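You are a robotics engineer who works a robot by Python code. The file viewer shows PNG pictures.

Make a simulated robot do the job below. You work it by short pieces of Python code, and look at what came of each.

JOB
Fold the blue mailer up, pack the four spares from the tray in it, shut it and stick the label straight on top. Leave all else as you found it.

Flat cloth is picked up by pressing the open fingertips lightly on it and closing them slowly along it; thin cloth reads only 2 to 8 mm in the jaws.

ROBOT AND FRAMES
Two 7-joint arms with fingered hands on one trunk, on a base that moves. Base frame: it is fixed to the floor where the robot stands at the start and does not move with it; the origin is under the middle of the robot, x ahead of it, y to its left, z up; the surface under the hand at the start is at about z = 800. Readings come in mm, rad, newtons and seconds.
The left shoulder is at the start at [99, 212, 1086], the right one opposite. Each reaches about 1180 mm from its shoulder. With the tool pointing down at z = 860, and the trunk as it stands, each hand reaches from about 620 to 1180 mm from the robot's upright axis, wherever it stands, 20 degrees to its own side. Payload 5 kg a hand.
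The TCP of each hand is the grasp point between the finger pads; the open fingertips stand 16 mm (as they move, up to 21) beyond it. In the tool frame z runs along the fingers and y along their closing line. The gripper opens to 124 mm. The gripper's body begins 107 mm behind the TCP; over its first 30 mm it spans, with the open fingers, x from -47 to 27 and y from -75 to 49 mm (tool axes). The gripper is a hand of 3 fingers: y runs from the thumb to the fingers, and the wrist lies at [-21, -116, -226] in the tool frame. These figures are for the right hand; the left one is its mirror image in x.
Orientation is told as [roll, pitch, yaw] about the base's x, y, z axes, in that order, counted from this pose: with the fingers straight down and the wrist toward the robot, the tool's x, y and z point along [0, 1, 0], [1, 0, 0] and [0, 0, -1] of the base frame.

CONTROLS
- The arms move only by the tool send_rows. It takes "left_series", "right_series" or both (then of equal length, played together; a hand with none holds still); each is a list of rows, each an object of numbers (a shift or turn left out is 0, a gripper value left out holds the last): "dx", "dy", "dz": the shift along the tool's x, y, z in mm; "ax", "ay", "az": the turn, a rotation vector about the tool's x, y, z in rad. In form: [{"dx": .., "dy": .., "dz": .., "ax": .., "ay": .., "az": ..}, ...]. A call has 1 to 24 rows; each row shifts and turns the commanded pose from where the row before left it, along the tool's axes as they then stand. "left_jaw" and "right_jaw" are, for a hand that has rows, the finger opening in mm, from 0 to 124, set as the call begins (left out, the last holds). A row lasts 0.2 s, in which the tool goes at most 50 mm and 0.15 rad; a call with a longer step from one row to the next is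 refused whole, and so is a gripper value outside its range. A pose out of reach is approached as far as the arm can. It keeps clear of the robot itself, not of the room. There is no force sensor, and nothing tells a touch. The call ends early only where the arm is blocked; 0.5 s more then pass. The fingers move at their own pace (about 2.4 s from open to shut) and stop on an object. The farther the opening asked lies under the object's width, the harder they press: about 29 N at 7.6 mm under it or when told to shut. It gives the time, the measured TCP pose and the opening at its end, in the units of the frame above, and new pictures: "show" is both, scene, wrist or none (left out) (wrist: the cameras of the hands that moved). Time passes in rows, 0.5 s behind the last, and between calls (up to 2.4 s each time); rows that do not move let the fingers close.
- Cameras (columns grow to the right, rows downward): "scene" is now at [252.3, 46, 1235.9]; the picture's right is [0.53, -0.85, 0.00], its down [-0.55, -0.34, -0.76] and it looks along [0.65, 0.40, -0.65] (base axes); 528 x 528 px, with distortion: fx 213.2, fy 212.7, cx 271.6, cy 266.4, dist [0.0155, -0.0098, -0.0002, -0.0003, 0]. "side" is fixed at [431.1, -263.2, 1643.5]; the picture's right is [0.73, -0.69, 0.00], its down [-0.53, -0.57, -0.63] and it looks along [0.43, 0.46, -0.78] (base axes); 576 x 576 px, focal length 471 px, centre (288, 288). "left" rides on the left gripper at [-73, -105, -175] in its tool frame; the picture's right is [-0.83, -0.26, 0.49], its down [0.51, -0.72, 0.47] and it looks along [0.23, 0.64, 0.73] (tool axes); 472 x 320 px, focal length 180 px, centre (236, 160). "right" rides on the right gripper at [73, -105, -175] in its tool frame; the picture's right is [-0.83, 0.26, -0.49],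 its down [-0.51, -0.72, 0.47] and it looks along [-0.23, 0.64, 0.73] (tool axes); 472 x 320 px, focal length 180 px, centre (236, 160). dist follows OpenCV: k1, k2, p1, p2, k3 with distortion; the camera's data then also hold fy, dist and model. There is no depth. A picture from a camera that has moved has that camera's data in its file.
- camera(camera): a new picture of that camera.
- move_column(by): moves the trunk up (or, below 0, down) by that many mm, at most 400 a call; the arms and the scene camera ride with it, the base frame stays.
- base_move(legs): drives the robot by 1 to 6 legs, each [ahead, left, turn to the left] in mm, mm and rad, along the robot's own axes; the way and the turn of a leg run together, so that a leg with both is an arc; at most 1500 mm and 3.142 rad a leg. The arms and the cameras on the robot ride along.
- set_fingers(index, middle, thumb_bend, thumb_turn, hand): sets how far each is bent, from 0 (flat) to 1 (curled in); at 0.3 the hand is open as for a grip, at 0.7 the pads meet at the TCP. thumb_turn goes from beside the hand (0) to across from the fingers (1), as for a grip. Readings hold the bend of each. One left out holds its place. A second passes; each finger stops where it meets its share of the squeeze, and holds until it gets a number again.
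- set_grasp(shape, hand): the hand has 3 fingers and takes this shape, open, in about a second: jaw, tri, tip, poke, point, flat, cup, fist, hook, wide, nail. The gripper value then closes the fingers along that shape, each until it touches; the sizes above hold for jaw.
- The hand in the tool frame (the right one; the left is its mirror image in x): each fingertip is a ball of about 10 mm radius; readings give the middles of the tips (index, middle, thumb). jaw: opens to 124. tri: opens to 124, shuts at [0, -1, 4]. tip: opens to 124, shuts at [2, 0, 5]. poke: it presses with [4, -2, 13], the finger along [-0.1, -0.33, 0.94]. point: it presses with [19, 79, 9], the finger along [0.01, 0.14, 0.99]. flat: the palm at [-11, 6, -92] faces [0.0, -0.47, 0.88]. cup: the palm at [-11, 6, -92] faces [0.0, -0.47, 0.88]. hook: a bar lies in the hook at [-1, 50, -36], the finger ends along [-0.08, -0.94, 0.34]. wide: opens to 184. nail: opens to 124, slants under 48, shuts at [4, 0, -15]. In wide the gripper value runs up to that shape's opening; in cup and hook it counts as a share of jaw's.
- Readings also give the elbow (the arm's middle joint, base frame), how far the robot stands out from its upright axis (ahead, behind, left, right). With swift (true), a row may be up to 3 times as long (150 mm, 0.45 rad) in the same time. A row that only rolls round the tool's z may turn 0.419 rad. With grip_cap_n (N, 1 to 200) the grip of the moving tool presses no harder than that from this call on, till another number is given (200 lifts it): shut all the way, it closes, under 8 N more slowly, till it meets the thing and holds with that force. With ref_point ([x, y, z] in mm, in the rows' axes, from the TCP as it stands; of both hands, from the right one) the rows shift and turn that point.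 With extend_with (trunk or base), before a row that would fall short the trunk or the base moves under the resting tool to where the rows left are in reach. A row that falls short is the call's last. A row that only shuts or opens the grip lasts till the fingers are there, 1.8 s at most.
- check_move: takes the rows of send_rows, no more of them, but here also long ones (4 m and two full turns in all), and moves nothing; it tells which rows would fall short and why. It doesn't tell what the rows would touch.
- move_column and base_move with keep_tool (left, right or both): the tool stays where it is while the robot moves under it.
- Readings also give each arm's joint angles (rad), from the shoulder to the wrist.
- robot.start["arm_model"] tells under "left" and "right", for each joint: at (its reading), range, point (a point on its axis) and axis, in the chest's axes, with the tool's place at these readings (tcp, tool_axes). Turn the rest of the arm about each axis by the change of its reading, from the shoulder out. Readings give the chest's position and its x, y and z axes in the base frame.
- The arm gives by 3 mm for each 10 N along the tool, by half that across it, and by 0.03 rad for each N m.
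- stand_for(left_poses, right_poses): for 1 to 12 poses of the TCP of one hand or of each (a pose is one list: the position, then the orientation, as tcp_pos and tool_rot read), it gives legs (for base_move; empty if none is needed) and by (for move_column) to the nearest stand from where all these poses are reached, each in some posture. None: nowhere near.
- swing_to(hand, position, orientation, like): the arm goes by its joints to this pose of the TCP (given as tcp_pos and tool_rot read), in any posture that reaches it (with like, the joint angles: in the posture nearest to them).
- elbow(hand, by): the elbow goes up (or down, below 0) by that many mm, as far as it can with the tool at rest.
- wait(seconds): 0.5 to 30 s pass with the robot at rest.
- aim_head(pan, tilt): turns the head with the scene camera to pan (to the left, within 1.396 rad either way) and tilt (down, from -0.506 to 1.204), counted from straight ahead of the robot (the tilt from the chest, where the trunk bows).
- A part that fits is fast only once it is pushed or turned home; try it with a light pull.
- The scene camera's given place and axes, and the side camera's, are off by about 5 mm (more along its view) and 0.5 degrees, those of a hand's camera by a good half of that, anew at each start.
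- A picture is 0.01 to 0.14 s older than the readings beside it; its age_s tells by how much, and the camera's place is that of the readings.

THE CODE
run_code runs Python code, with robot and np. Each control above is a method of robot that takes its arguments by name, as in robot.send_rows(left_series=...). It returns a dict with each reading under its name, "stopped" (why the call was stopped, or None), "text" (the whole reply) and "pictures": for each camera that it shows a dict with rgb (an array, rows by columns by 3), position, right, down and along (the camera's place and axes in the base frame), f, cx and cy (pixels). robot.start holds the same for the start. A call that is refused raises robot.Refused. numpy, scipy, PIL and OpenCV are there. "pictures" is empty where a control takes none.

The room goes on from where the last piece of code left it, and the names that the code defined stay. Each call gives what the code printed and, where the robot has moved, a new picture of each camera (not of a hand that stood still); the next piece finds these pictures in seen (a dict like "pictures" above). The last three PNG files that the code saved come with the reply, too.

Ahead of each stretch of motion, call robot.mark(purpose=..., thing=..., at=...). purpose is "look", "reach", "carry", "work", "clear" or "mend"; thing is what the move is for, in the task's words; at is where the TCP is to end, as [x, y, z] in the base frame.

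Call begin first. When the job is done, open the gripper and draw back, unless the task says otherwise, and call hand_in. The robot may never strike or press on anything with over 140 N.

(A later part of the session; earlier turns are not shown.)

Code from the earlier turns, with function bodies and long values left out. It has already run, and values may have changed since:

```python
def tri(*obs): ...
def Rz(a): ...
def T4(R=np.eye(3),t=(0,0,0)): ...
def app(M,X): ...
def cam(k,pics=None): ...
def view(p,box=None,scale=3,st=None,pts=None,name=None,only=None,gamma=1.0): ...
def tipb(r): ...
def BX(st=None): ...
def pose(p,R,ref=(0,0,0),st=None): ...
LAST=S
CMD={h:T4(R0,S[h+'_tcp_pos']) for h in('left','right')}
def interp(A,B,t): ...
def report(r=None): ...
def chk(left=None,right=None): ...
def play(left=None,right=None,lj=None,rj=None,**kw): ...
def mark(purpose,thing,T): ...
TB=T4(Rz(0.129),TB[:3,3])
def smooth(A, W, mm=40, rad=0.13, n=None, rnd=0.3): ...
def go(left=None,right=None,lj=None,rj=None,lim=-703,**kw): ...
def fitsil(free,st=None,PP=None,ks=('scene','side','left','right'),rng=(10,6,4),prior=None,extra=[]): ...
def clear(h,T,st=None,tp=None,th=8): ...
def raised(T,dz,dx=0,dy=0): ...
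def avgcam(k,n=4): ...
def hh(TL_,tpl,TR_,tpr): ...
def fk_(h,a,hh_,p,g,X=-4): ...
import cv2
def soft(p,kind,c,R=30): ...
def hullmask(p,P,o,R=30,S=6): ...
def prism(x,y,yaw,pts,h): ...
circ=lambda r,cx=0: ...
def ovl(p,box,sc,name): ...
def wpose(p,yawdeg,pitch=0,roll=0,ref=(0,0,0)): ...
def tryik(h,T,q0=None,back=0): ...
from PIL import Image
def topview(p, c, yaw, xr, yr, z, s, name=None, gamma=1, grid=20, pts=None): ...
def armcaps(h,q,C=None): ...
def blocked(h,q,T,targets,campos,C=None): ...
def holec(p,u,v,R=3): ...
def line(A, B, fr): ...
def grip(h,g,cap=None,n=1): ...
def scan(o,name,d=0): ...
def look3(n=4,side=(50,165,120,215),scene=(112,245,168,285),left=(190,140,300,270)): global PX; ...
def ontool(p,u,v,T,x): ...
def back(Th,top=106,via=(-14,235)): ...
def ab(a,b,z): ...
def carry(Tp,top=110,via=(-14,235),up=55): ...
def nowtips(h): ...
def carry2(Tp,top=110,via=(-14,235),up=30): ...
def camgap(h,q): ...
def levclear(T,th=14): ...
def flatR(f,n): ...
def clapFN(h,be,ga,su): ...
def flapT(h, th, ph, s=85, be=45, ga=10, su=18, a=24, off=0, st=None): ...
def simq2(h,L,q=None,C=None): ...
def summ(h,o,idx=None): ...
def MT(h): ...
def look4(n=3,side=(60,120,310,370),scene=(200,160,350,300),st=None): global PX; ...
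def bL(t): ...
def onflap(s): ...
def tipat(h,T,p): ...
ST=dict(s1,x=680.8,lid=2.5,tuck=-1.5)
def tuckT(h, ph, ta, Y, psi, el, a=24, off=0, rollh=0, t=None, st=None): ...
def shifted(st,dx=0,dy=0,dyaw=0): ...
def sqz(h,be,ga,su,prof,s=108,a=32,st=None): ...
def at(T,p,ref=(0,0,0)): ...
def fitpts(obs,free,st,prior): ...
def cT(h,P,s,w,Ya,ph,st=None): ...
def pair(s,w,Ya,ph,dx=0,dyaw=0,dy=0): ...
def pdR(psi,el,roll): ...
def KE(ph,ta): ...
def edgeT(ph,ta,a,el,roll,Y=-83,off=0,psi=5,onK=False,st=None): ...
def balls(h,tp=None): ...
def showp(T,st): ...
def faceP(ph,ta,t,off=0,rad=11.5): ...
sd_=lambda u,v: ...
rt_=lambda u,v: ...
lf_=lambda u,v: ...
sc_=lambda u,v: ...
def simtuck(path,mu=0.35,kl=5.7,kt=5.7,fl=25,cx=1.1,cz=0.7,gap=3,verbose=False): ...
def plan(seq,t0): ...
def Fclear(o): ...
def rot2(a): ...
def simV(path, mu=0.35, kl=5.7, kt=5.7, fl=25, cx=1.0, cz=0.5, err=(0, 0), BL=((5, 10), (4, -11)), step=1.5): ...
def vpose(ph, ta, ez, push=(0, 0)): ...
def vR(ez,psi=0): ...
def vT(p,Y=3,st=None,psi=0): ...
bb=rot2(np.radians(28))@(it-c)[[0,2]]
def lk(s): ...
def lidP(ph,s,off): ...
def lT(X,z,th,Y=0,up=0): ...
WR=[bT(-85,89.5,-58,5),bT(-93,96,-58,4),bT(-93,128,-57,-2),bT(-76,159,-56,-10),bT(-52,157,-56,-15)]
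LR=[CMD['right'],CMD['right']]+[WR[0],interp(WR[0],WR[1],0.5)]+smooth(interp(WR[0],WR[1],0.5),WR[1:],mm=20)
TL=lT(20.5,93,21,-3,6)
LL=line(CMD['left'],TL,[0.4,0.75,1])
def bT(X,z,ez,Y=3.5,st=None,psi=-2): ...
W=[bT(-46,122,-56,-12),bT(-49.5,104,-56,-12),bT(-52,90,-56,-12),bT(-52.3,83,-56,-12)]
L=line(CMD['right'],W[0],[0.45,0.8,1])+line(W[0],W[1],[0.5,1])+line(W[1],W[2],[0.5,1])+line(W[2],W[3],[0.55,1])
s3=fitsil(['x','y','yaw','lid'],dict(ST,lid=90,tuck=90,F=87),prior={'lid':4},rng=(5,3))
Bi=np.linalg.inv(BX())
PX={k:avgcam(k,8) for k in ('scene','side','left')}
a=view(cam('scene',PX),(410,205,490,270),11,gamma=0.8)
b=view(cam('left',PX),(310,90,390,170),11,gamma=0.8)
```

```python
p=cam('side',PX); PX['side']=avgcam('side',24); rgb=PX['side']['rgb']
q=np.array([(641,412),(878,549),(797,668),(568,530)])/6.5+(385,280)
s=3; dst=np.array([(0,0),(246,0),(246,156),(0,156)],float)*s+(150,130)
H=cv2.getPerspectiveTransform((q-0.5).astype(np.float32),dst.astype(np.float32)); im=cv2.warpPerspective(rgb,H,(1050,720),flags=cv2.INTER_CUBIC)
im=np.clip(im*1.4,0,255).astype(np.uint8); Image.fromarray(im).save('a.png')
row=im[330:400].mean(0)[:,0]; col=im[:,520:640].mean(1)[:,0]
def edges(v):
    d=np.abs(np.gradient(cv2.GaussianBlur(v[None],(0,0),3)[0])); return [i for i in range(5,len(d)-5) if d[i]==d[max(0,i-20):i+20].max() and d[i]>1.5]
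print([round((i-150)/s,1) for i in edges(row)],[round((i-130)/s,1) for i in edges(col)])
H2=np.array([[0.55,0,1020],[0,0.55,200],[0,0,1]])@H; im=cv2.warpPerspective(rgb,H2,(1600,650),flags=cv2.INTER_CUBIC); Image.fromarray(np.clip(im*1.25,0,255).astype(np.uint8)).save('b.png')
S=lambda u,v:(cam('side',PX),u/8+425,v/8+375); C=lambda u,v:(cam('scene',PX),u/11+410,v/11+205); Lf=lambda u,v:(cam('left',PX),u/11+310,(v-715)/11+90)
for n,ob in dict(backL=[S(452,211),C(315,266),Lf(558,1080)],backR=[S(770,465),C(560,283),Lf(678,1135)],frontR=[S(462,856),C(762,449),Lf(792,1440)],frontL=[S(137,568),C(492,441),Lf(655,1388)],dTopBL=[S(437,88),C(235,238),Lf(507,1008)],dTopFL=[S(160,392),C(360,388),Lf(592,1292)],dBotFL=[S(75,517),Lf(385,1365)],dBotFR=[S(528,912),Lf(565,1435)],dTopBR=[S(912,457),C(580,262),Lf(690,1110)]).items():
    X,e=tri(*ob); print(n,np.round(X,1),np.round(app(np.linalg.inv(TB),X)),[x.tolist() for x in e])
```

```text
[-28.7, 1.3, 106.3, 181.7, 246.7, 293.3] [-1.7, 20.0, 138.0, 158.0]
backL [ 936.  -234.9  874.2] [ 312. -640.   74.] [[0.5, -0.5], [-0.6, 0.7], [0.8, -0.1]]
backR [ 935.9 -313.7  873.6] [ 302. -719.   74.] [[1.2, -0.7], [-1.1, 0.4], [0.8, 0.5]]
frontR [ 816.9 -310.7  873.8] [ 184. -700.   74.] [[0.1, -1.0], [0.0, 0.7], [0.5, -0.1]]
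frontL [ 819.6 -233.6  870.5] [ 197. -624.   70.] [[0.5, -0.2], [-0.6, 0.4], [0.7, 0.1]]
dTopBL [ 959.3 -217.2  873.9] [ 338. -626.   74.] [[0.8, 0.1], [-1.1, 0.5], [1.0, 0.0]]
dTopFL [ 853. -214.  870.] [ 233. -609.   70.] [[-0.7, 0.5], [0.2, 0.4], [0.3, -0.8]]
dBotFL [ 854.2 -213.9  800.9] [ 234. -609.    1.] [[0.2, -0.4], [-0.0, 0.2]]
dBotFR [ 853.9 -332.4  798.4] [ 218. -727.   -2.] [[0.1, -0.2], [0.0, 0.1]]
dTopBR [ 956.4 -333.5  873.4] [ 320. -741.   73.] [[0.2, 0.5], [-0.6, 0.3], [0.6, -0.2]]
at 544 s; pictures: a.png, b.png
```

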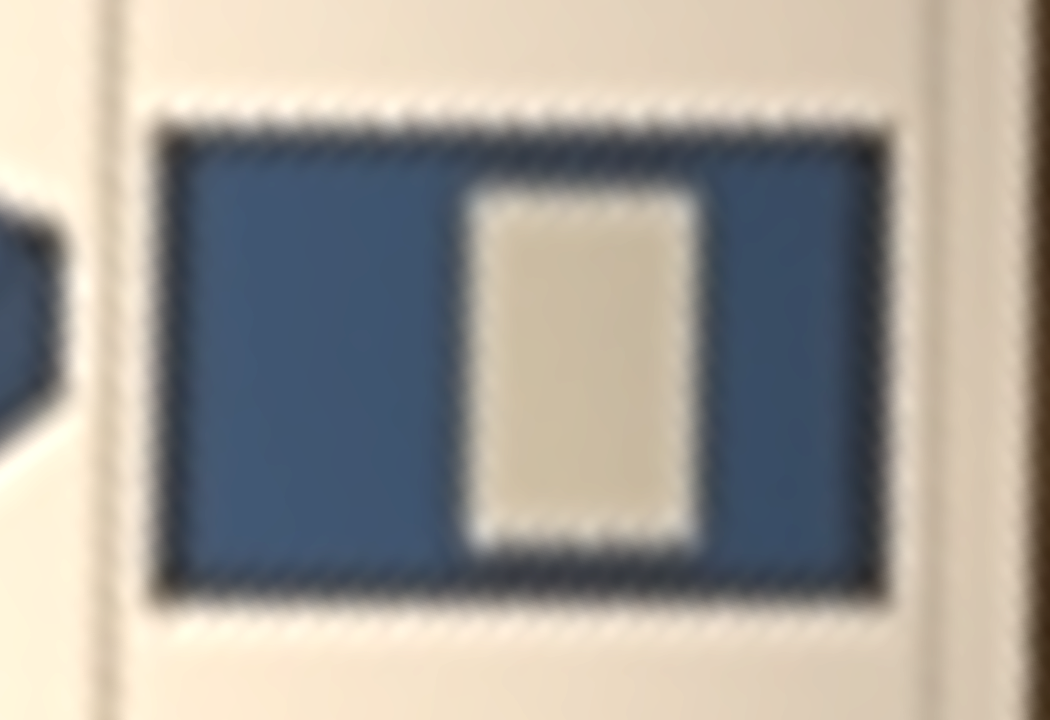

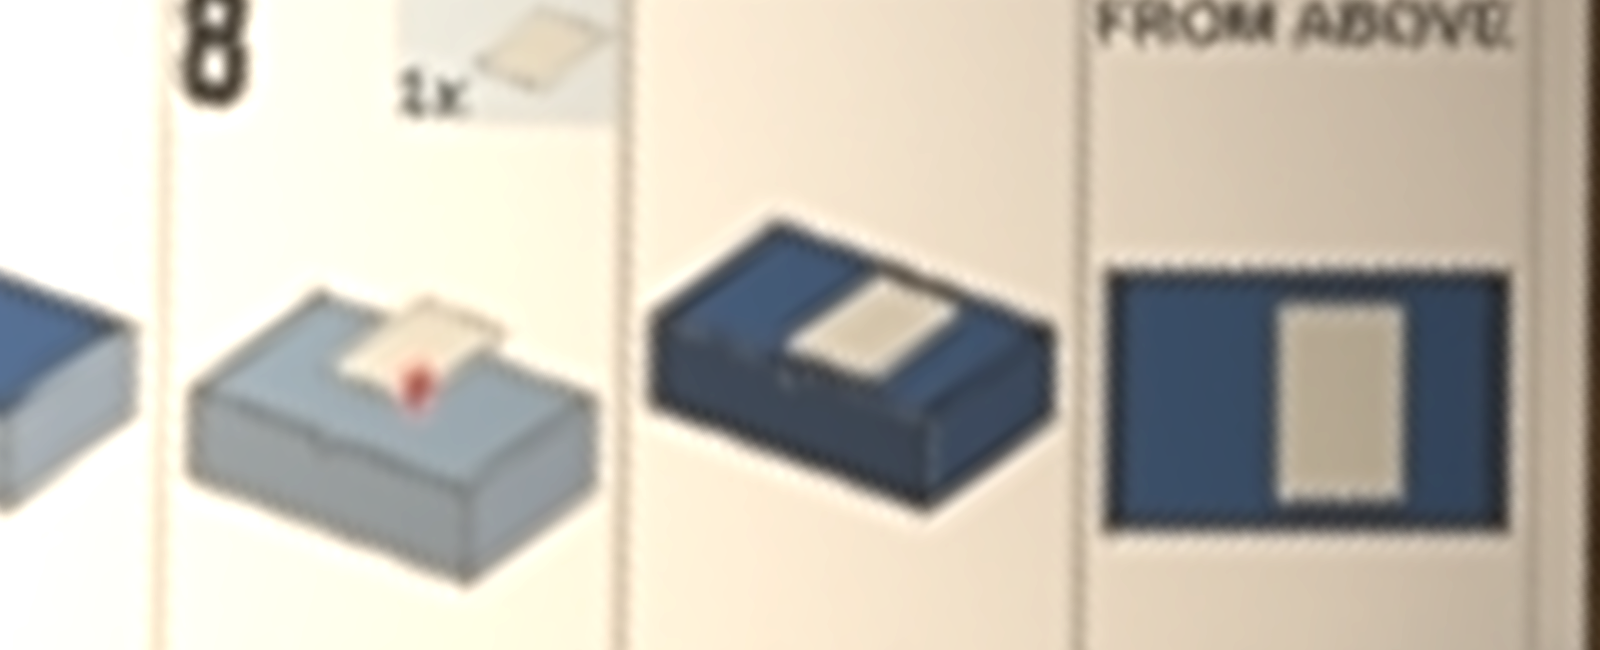

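```python
LBF=np.array([818.3,-272.5,872.5]); LYAW=-0.015
def gT(back,dz=0,ez=-25,dy=0,F=None,yaw=None):
    F=LBF if F is None else F; yaw=LYAW if yaw is None else yaw
    R=Rz(yaw)@vR(ez); mid=np.array([-3.5,0,4.5]); return T4(R,F+Rz(yaw)@np.array([14-back,dy,dz])-R@mid)
T0=CMD['right']; Tp=gT(50,6)
W=[raised(T0,55,-8,-18),raised(interp(T0,Tp,0.55),75,-45,0),raised(Tp,15,-25,25),Tp]
L=smooth(T0,W,mm=45,rad=0.12); o=simq2('right',L); print(len(L),summ('right',o)); print([int(x[3][1]) for x in o],[int(x[3][2]) for x in o],[int(x[3][0]) for x in o])
print([clear('right',T,dict(ST,lid=90),tp=30,th=25) for T in L]); print([hh(CMD['left'],'flat',T,20) for T in L[:5]])
o2=simq2('right',[gT(0),gT(20,30),gT(50,90)],o[-1][0]); print(summ('right',o2),clear('right',gT(0),tp=30,th=40)); chk(right=L)
print('wall gap',[int(min(app(np.linalg.inv(TB)@T,b[1])[1]-b[2] for b in balls('right',30))+787) for T in (L[-3],Tp,gT(0))])
```

```text
15 e0.000 m0.48 elbY-656 elbZ-4..189 cam110 [0.82, 0.88, 0.09, 1.52, -0.38, -0.04, 1.23]
[-557, -578, -599, -616, -630, -641, -650, -655, -656, -652, -642, -627, -608, -585, -565] [159, 167, 170, 175, 180, 185, 189, 189, 180, 157, 122, 84, 47, 12, -4] [-335, -361, -392, -423, -454, -482, -509, -532, -552, -567, -577, -581, -580, -569, -532]
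['', '', '', '', '', '', '', '', '', '', '', '', '', '', '']
['Lth-RidxP +29', 'Lth-RidxP +70', 'Lth-RidxP +116', 'Lth-RidxD +161', 'Lth-RidxD +206']
e0.000 m0.92 elbY-610 elbZ0..64 cam110 [0.86, 1.06, 0.01, 1.59, -0.29, -0.15, 1.31] bench:thD+23
every row is in reach
right fingertips at the last pose, as now bent (base frame): [[785.0, -259.0, 884.0], [782.0, -284.0, 882.0], [778.0, -270.0, 878.0]]
wall gap [124, 87, 80]
at 544 s; pictures: scene, side
```

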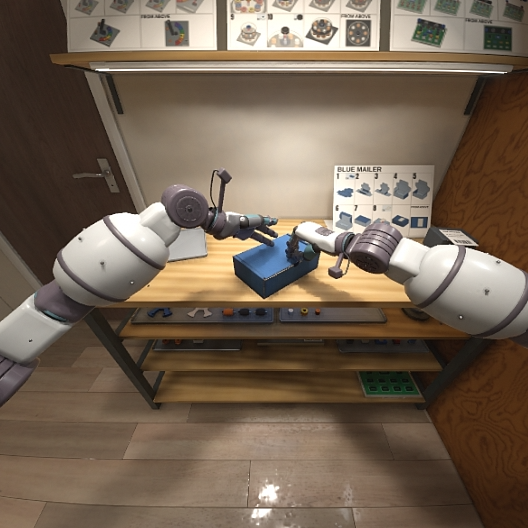

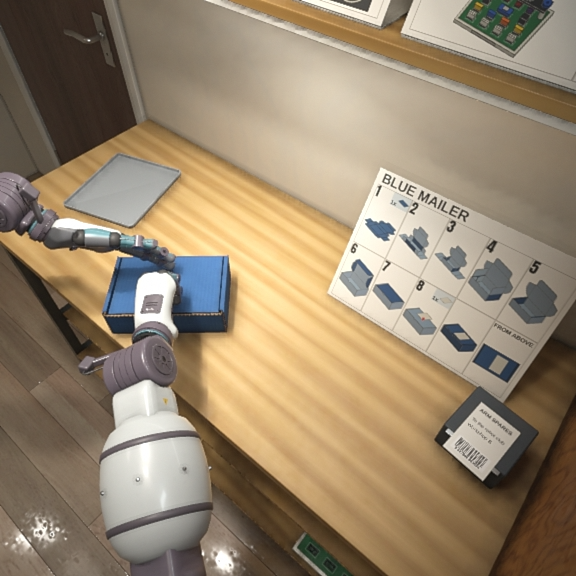

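```python
def withR(T,R): U=T.copy(); U[:3,:3]=R; return U
W=[raised(T0,50,-3,-15),withR(raised(interp(T0,Tp,0.5),60,-5,0),Rz(0.33)@vR(-32)),raised(Tp,10,-22,25),Tp]
L=smooth(T0,W,mm=42,rad=0.12); L=[interp(T0,L[0],0.4)]+L[:-1]+[interp(L[-2],L[-1],0.7),L[-1]]
o=simq2('right',L); print(len(L),summ('right',o),[clear('right',T,dict(ST,lid=90),tp=15,th=15) for T in L[1:]])
mark('reach','label',gT(0))
r=go(right=L,rj=30); report()
PX={k:avgcam(k,3) for k in ('scene','side','left','right')}
def labP(F,yaw,L_=118,W_=78): return np.array([F+Rz(yaw)@np.array(x) for x in((0,W_/2,0),(0,-W_/2,0),(L_,-W_/2,0),(L_,W_/2,0))])
pt=list(labP(LBF,LYAW))+tipb(LAST)
view(cam('side',PX),(380,375,550,540),6,name='a.png',gamma=0.8,pts=pt); view(cam('right',PX),(120,90,340,290),5,name='b.png',pts=pt,gamma=0.8)
a=view(cam('side',PX),(90,235,245,345),6.5,gamma=0.7); b=view(cam('scene',PX),(222,215,335,305),1007/113,gamma=0.7); Image.fromarray(np.vstack([a[:,:1000],b[:,:1000]])).save('c.png')
```

```text
18 e0.000 m0.49 elbY-618 elbZ-6..156 cam110 [0.82, 0.88, 0.1, 1.52, -0.23, -0.04, 1.08] ['', '', '', '', '', '', '', '', '', '', '', '', '', '', '', '', '']
right elbow y min/end -619 -564
right elbow now [-532. -566.  -10.]
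left tcp [-74.6  58.2 142.8] err [-0.1  0.2  0.6] [ 0.002 -0.    -0.003] gap 119.2 q [1.65, 0.64, -0.81, 1.84, 1.35, -1.17, 1.42]
    tips(box) [[25.6, -11.1, 125.8], [32.5, -4.2, 93.1], [6.3, 9.9, 184.6]] tool [[-15.5, 117.7, -32.3], [15.0, 130.5, -24.0], [-50.7, 68.8, -57.6]] [0.01, 0.0, 0.7, 0.0]
right tcp [-405.1 -501.8   79.6] err [-0.5 -1.3 -0.8] [ 0.002 -0.    -0.   ] gap 30.0 q [0.82, 0.88, 0.1, 1.52, -0.16, -0.04, 1.01]
    tips(box) [[-388.7, -506.8, 99.9], [-405.6, -523.5, 99.3], [-410.3, -496.6, 54.3]] tool [[8.9, 24.6, 4.7], [-14.8, 24.6, 6.0], [-0.4, -26.0, 4.1]] [0.61, 0.6, 0.6, 1.0]
at 549 s; pictures: scene, right, side, a.png, b.png, c.png
```

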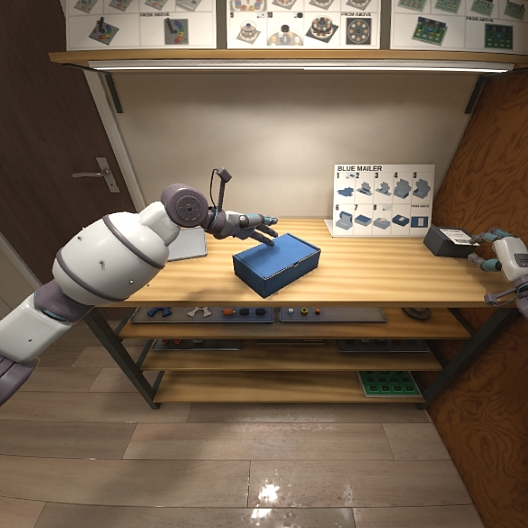

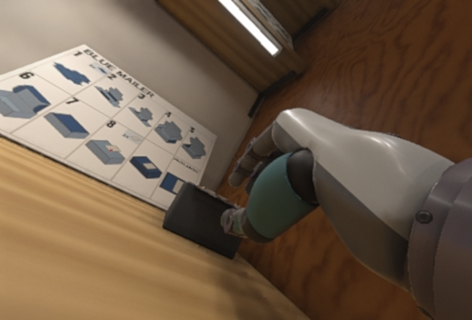

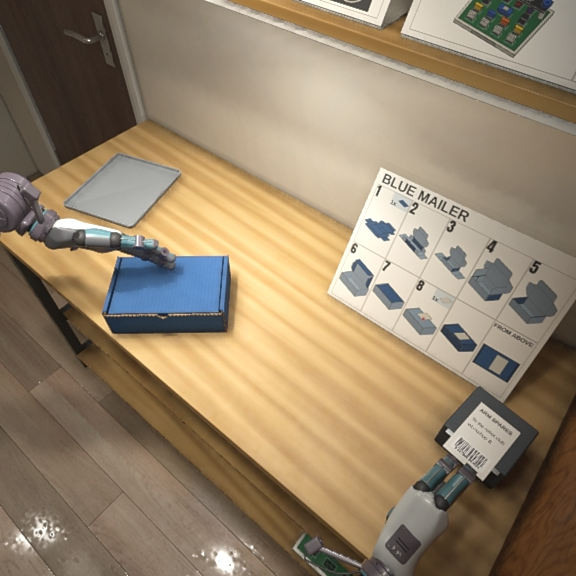

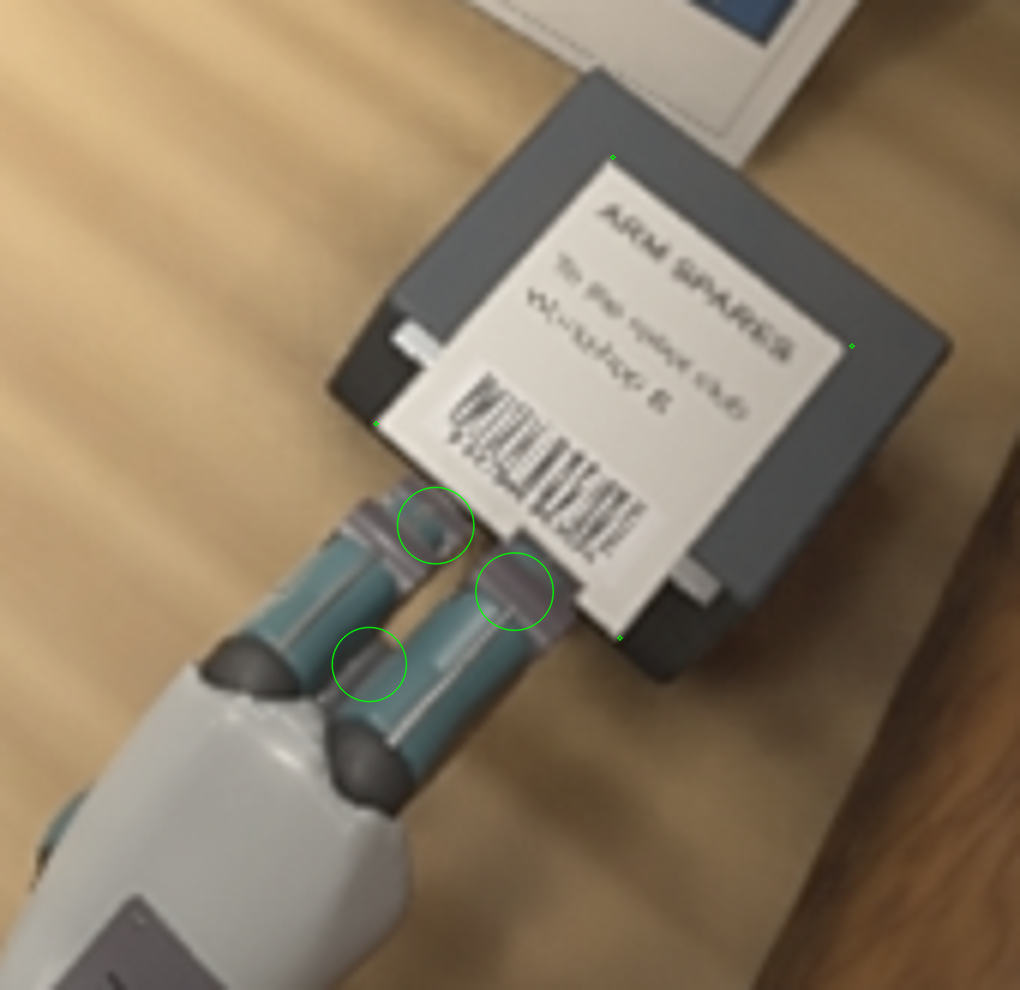

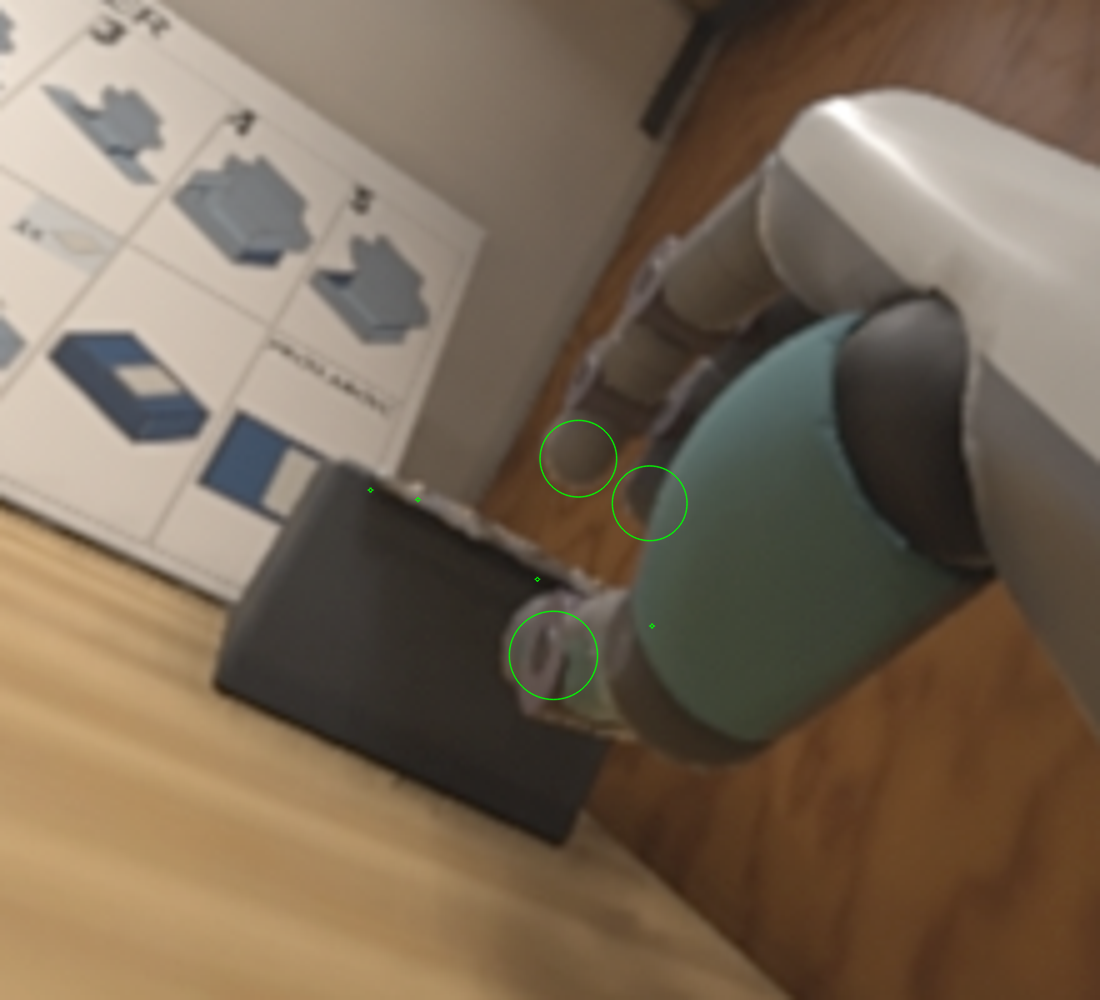

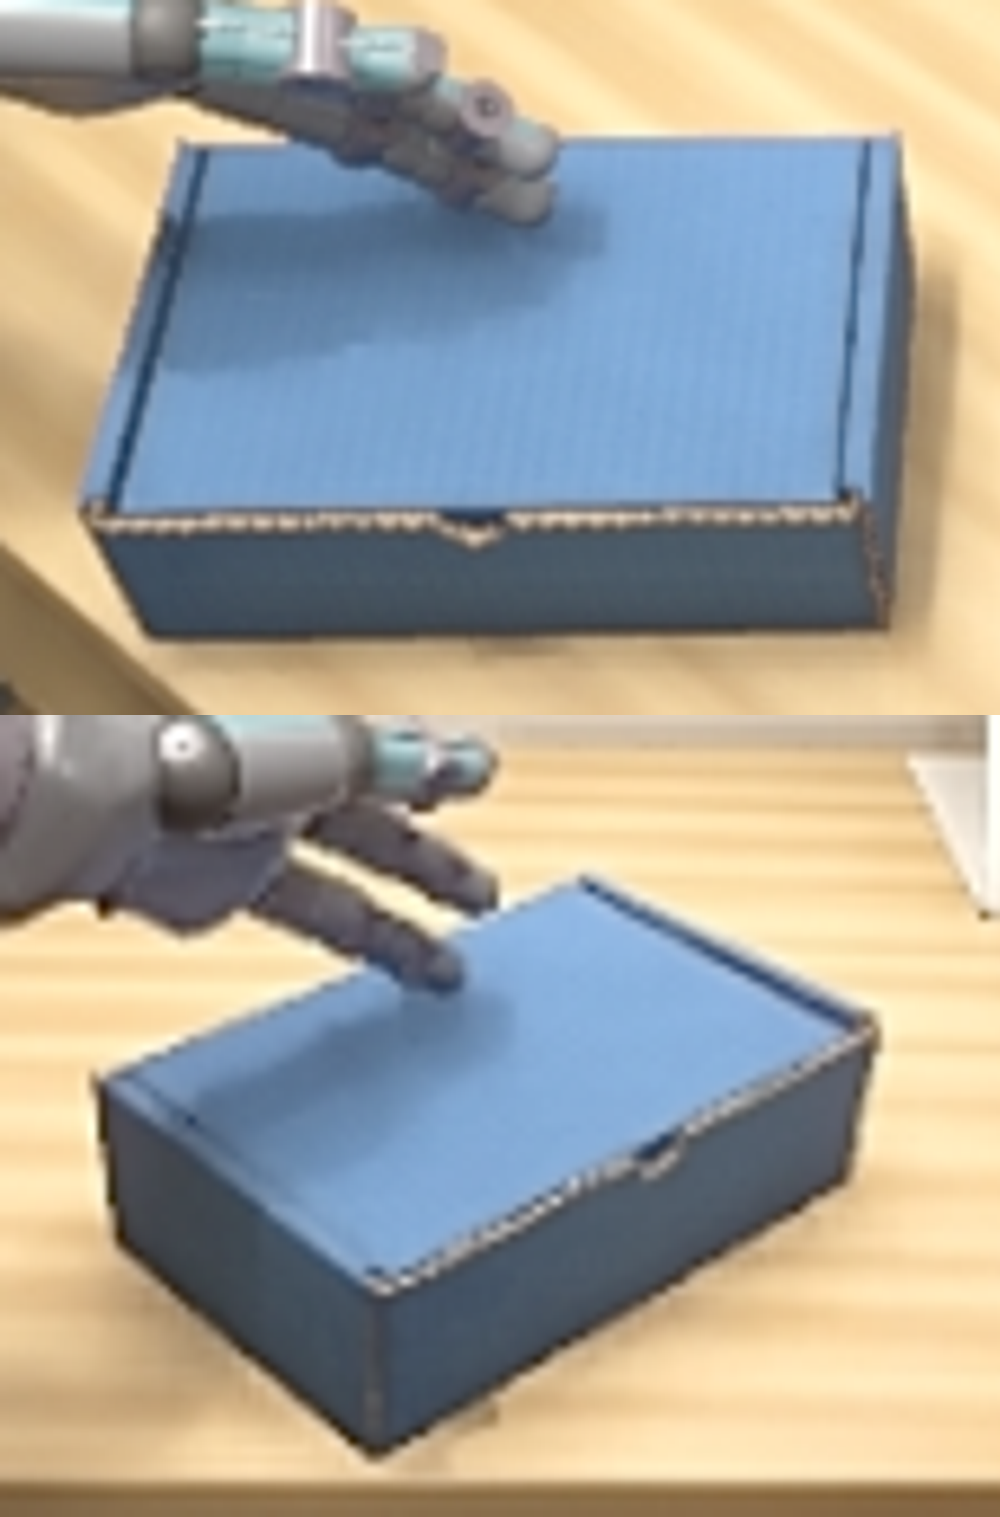

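```python
PX={k:avgcam(k,8) for k in ('scene','side','left','right')}
view(cam('right',PX),(170,170,260,230),12,name='a.png',gamma=0.55,pts=list(labP(LBF+(0,0,4),LYAW))); view(cam('scene',PX),(415,210,515,280),11,name='b.png',gamma=0.7,pts=list(labP(LBF+(0,0,4),LYAW))+tipb(LAST)); view(cam('left',PX),(320,105,410,195),11,name='c.png',gamma=0.7,pts=list(labP(LBF+(0,0,4),LYAW))+tipb(LAST))
print(cam('right',PX)['position'])
```

```text
[ 570.80876352 -191.13248576  861.15788938]
at 549 s; pictures: a.png, b.png, c.png
```

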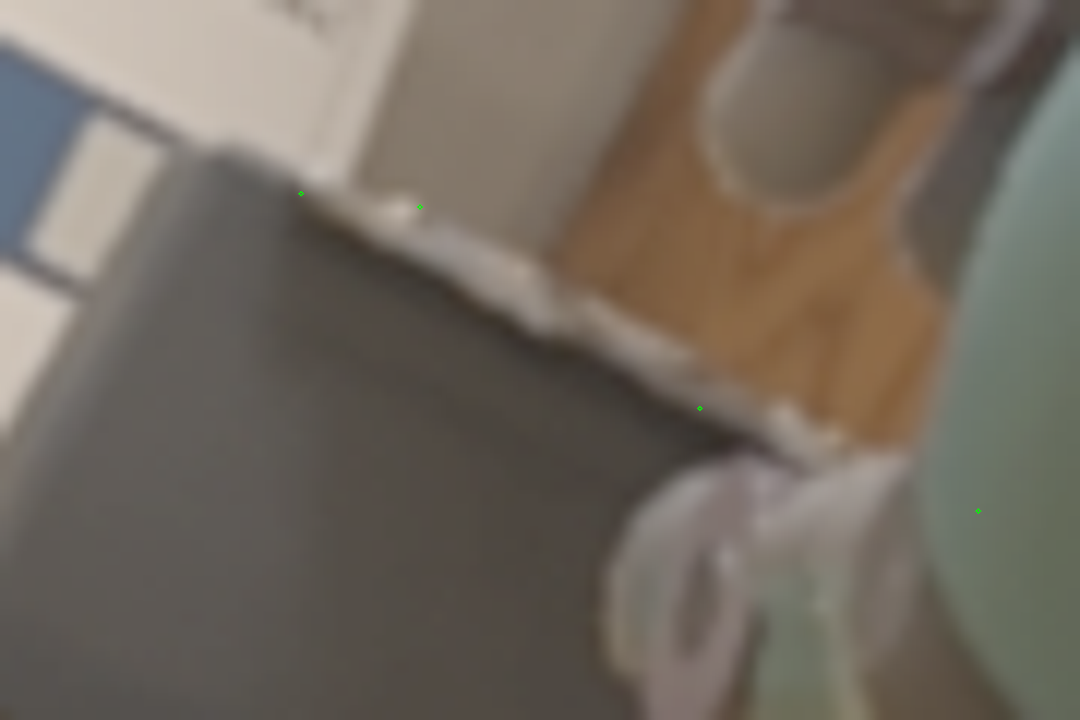

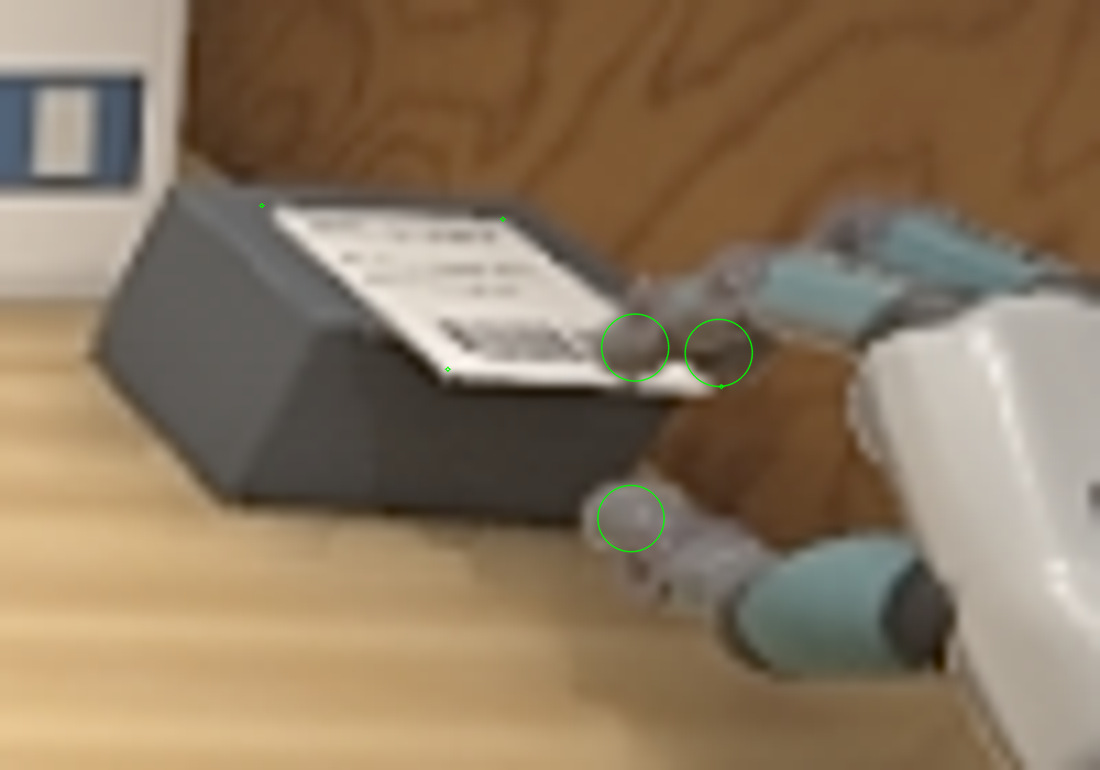

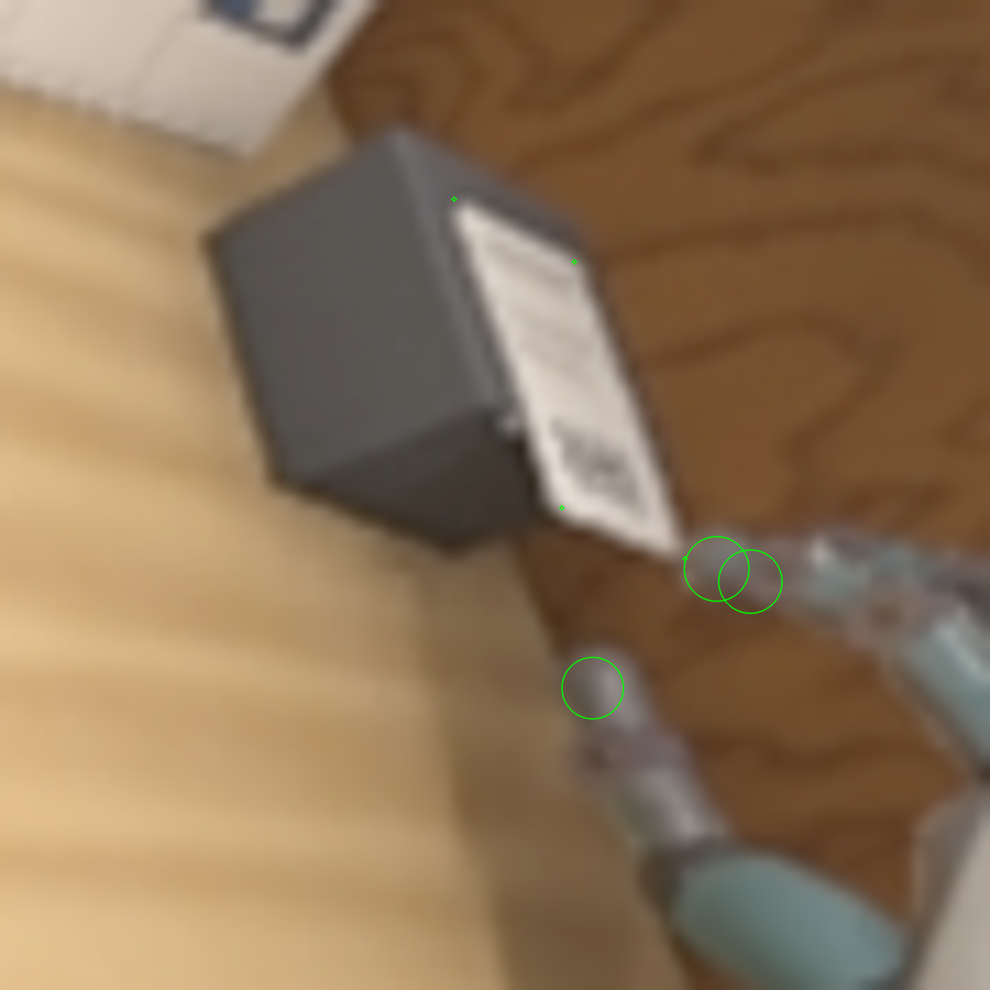

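```python
LBF=np.array([818.6,-272.5,875.]); Tg=gT(0)
mark('reach','label',Tg)
L=line(CMD['right'],Tg,[0.25,0.55,0.8,0.95,1])
r=go(right=L)
r=play(right=[Tg],rj=0,grip_cap_n=12); report()
PX={k:avgcam(k,3) for k in ('scene','side','left','right')}
pt=list(labP(LBF,LYAW))+tipb(LAST)
def lkL(pt):
    view(cam('side',PX),(380,375,550,540),6,name='a.png',gamma=0.8,pts=pt); view(cam('right',PX),(120,110,320,290),5,name='b.png',pts=pt,gamma=0.6)
    a=view(cam('scene',PX),(415,200,515,280),10,gamma=0.7,pts=pt); b=view(cam('left',PX),(320,105,420,195),10,gamma=0.7,pts=pt); Image.fromarray(np.vstack([a,b])).save('c.png')
lkL(pt)
```

```text
right elbow y min/end -563 -556
right elbow now [-481. -556.   -1.]
left tcp [-74.3  58.2 142.6] err [0.1 0.2 0.4] [ 0.002 -0.    -0.003] gap 119.2 q [1.65, 0.64, -0.81, 1.84, 1.35, -1.17, 1.42]
    tips(box) [[25.9, -11.1, 125.6], [32.8, -4.2, 92.9], [6.6, 9.9, 184.4]] tool [[-15.5, 117.7, -32.3], [15.0, 130.5, -24.0], [-50.7, 68.8, -57.6]] [0.01, 0.0, 0.7, 0.0]
right tcp [-371.6 -539.    78.7] err [-0.6 -1.   1.8] [ 0.001 -0.003  0.003] gap 2.5 q [0.98, 0.86, -0.01, 1.38, -0.16, 0.0, 0.98]
    tips(box) [[-360.2, -539.3, 85.5], [-377.2, -554.8, 85.0], [-373.2, -537.0, 67.4]] tool [[8.3, 9.5, 4.3], [-14.7, 9.1, 4.6], [0.1, -11.3, 2.5]] [0.7, 0.7, 0.68, 1.0]
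at 552 s; pictures: scene, right, side, a.png, b.png, c.png
```

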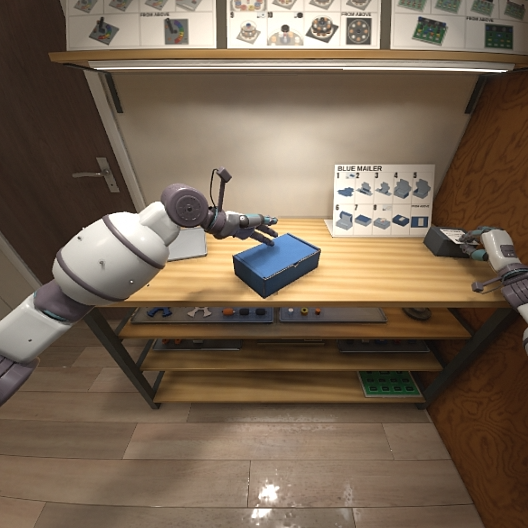

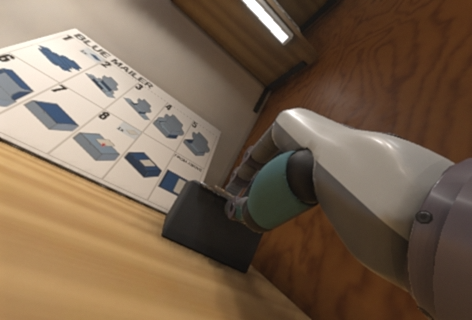

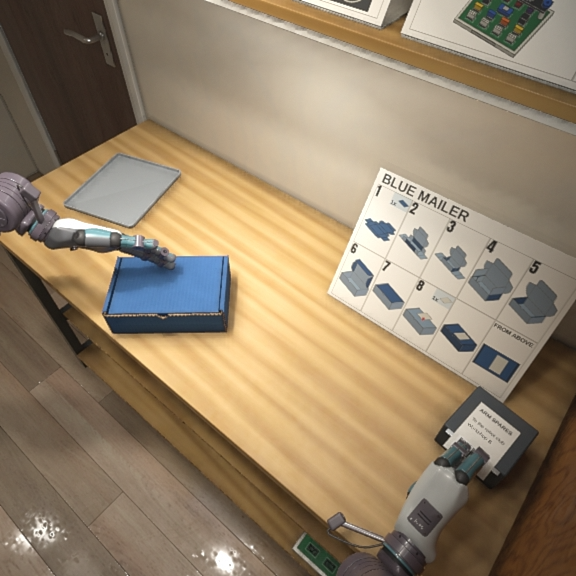

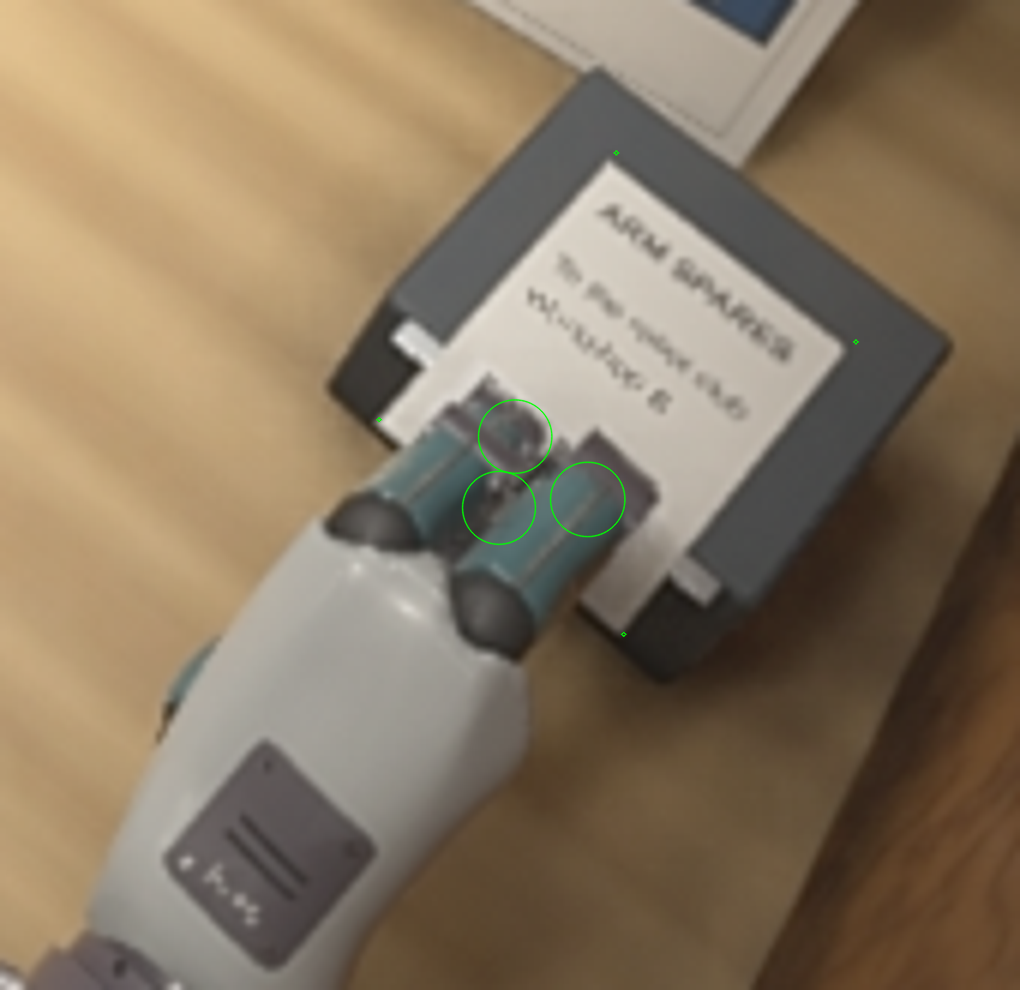

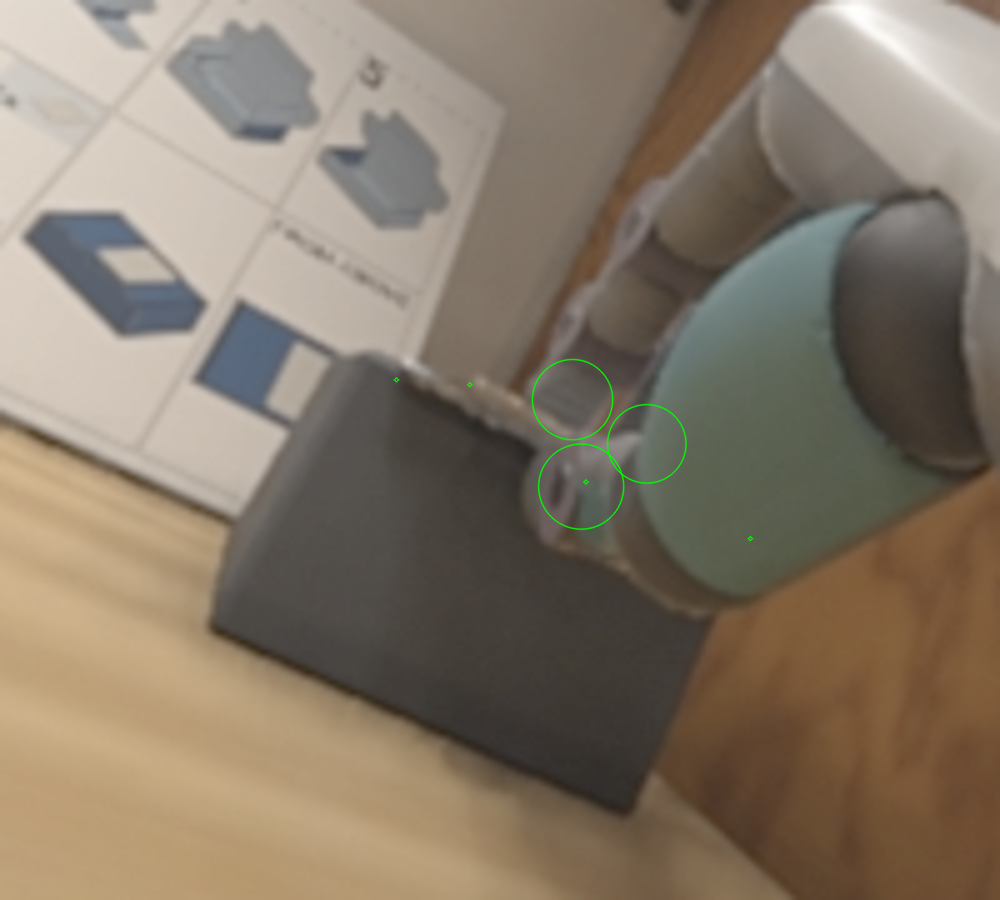

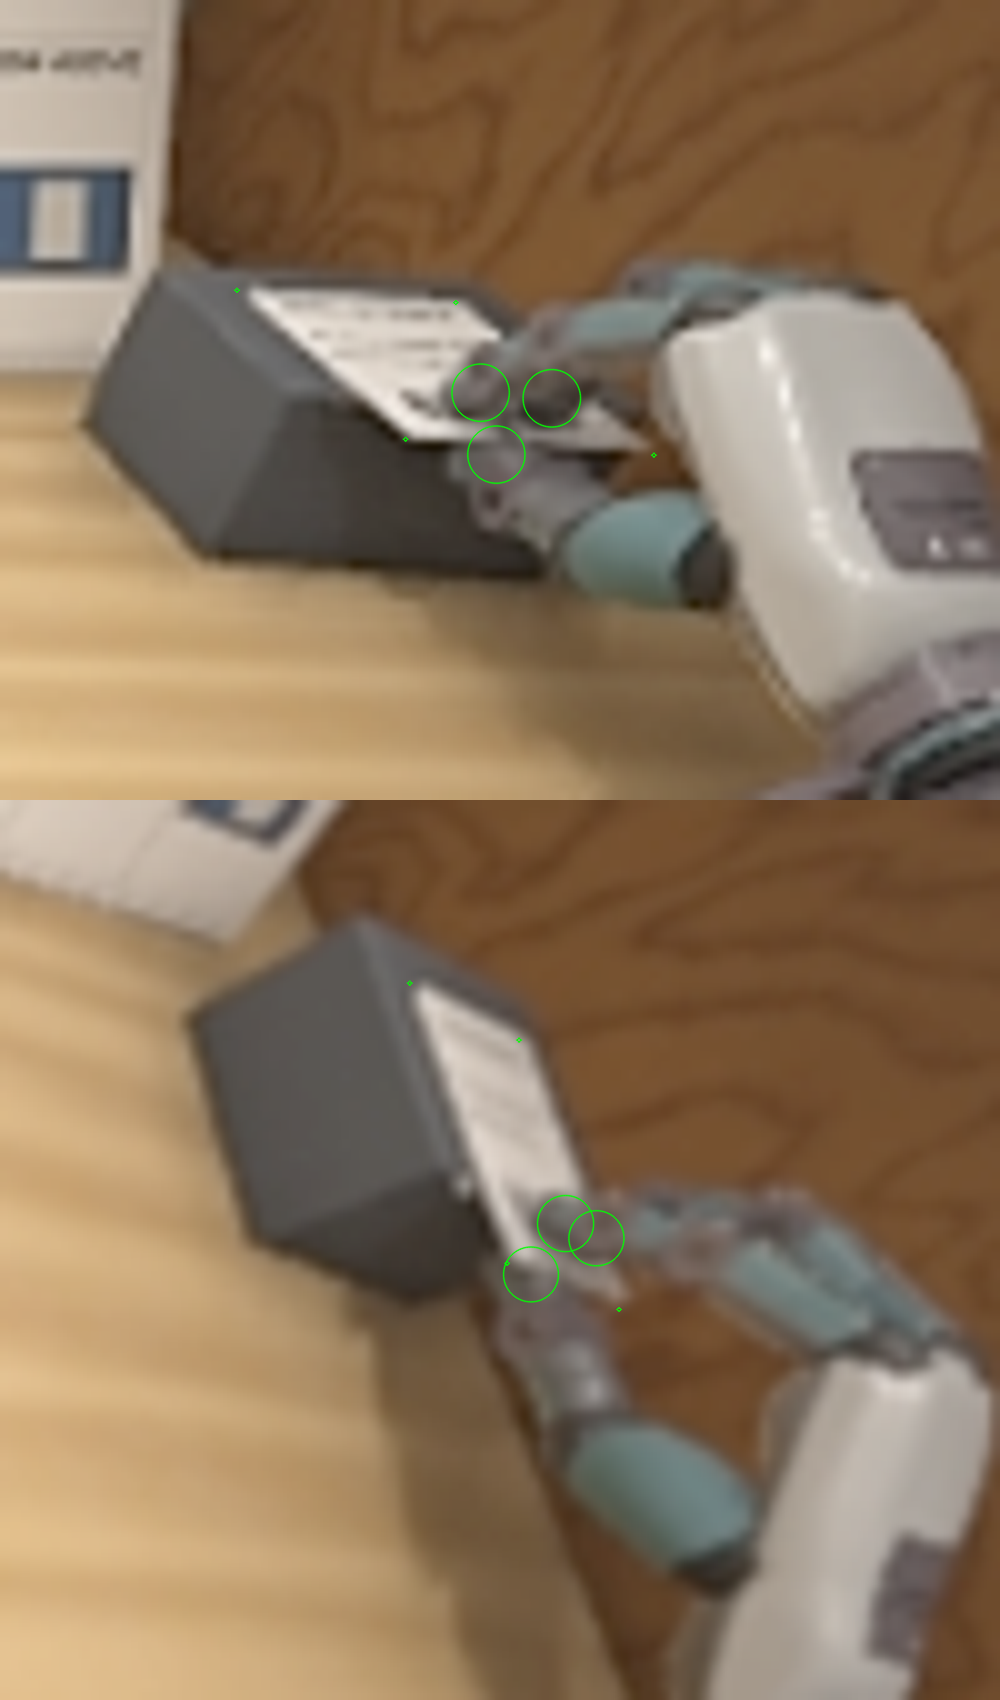

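```python
T1=gT(25,62,dy=4)
mark('carry','label',T1)
L=line(Tg,T1,[0.05,0.12,0.22,0.35,0.5,0.67,0.85,1])
r=go(right=L); report()
PX={k:avgcam(k,3) for k in ('scene','side','left','right')}
lkL(tipb(LAST))
```

```text
right elbow y min/end -588 -588
right elbow now [-506. -589.   33.]
left tcp [-74.5  58.3 142.7] err [-0.1  0.3  0.5] [ 0.002 -0.    -0.003] gap 119.2 q [1.65, 0.64, -0.81, 1.84, 1.35, -1.17, 1.42]
    tips(box) [[25.7, -11.0, 125.7], [32.6, -4.1, 93.0], [6.4, 9.9, 184.5]] tool [[-15.5, 117.7, -32.3], [15.0, 130.5, -24.0], [-50.7, 68.8, -57.6]] [0.01, 0.0, 0.7, 0.0]
right tcp [-386.3 -516.3  138.6] err [-1.5  0.4 -0.3] [ 0.002 -0.     0.001] gap 1.0 q [0.93, 0.96, -0.0, 1.52, -0.09, -0.11, 1.03]
    tips(box) [[-374.9, -515.2, 142.3], [-393.6, -532.2, 144.1], [-386.9, -514.2, 129.7]] tool [[9.2, 6.2, 4.6], [-16.1, 7.9, 3.9], [0.9, -8.9, 2.0]] [0.71, 0.71, 0.69, 1.0]
at 554 s; pictures: scene, right, side, a.png, b.png, c.png
```

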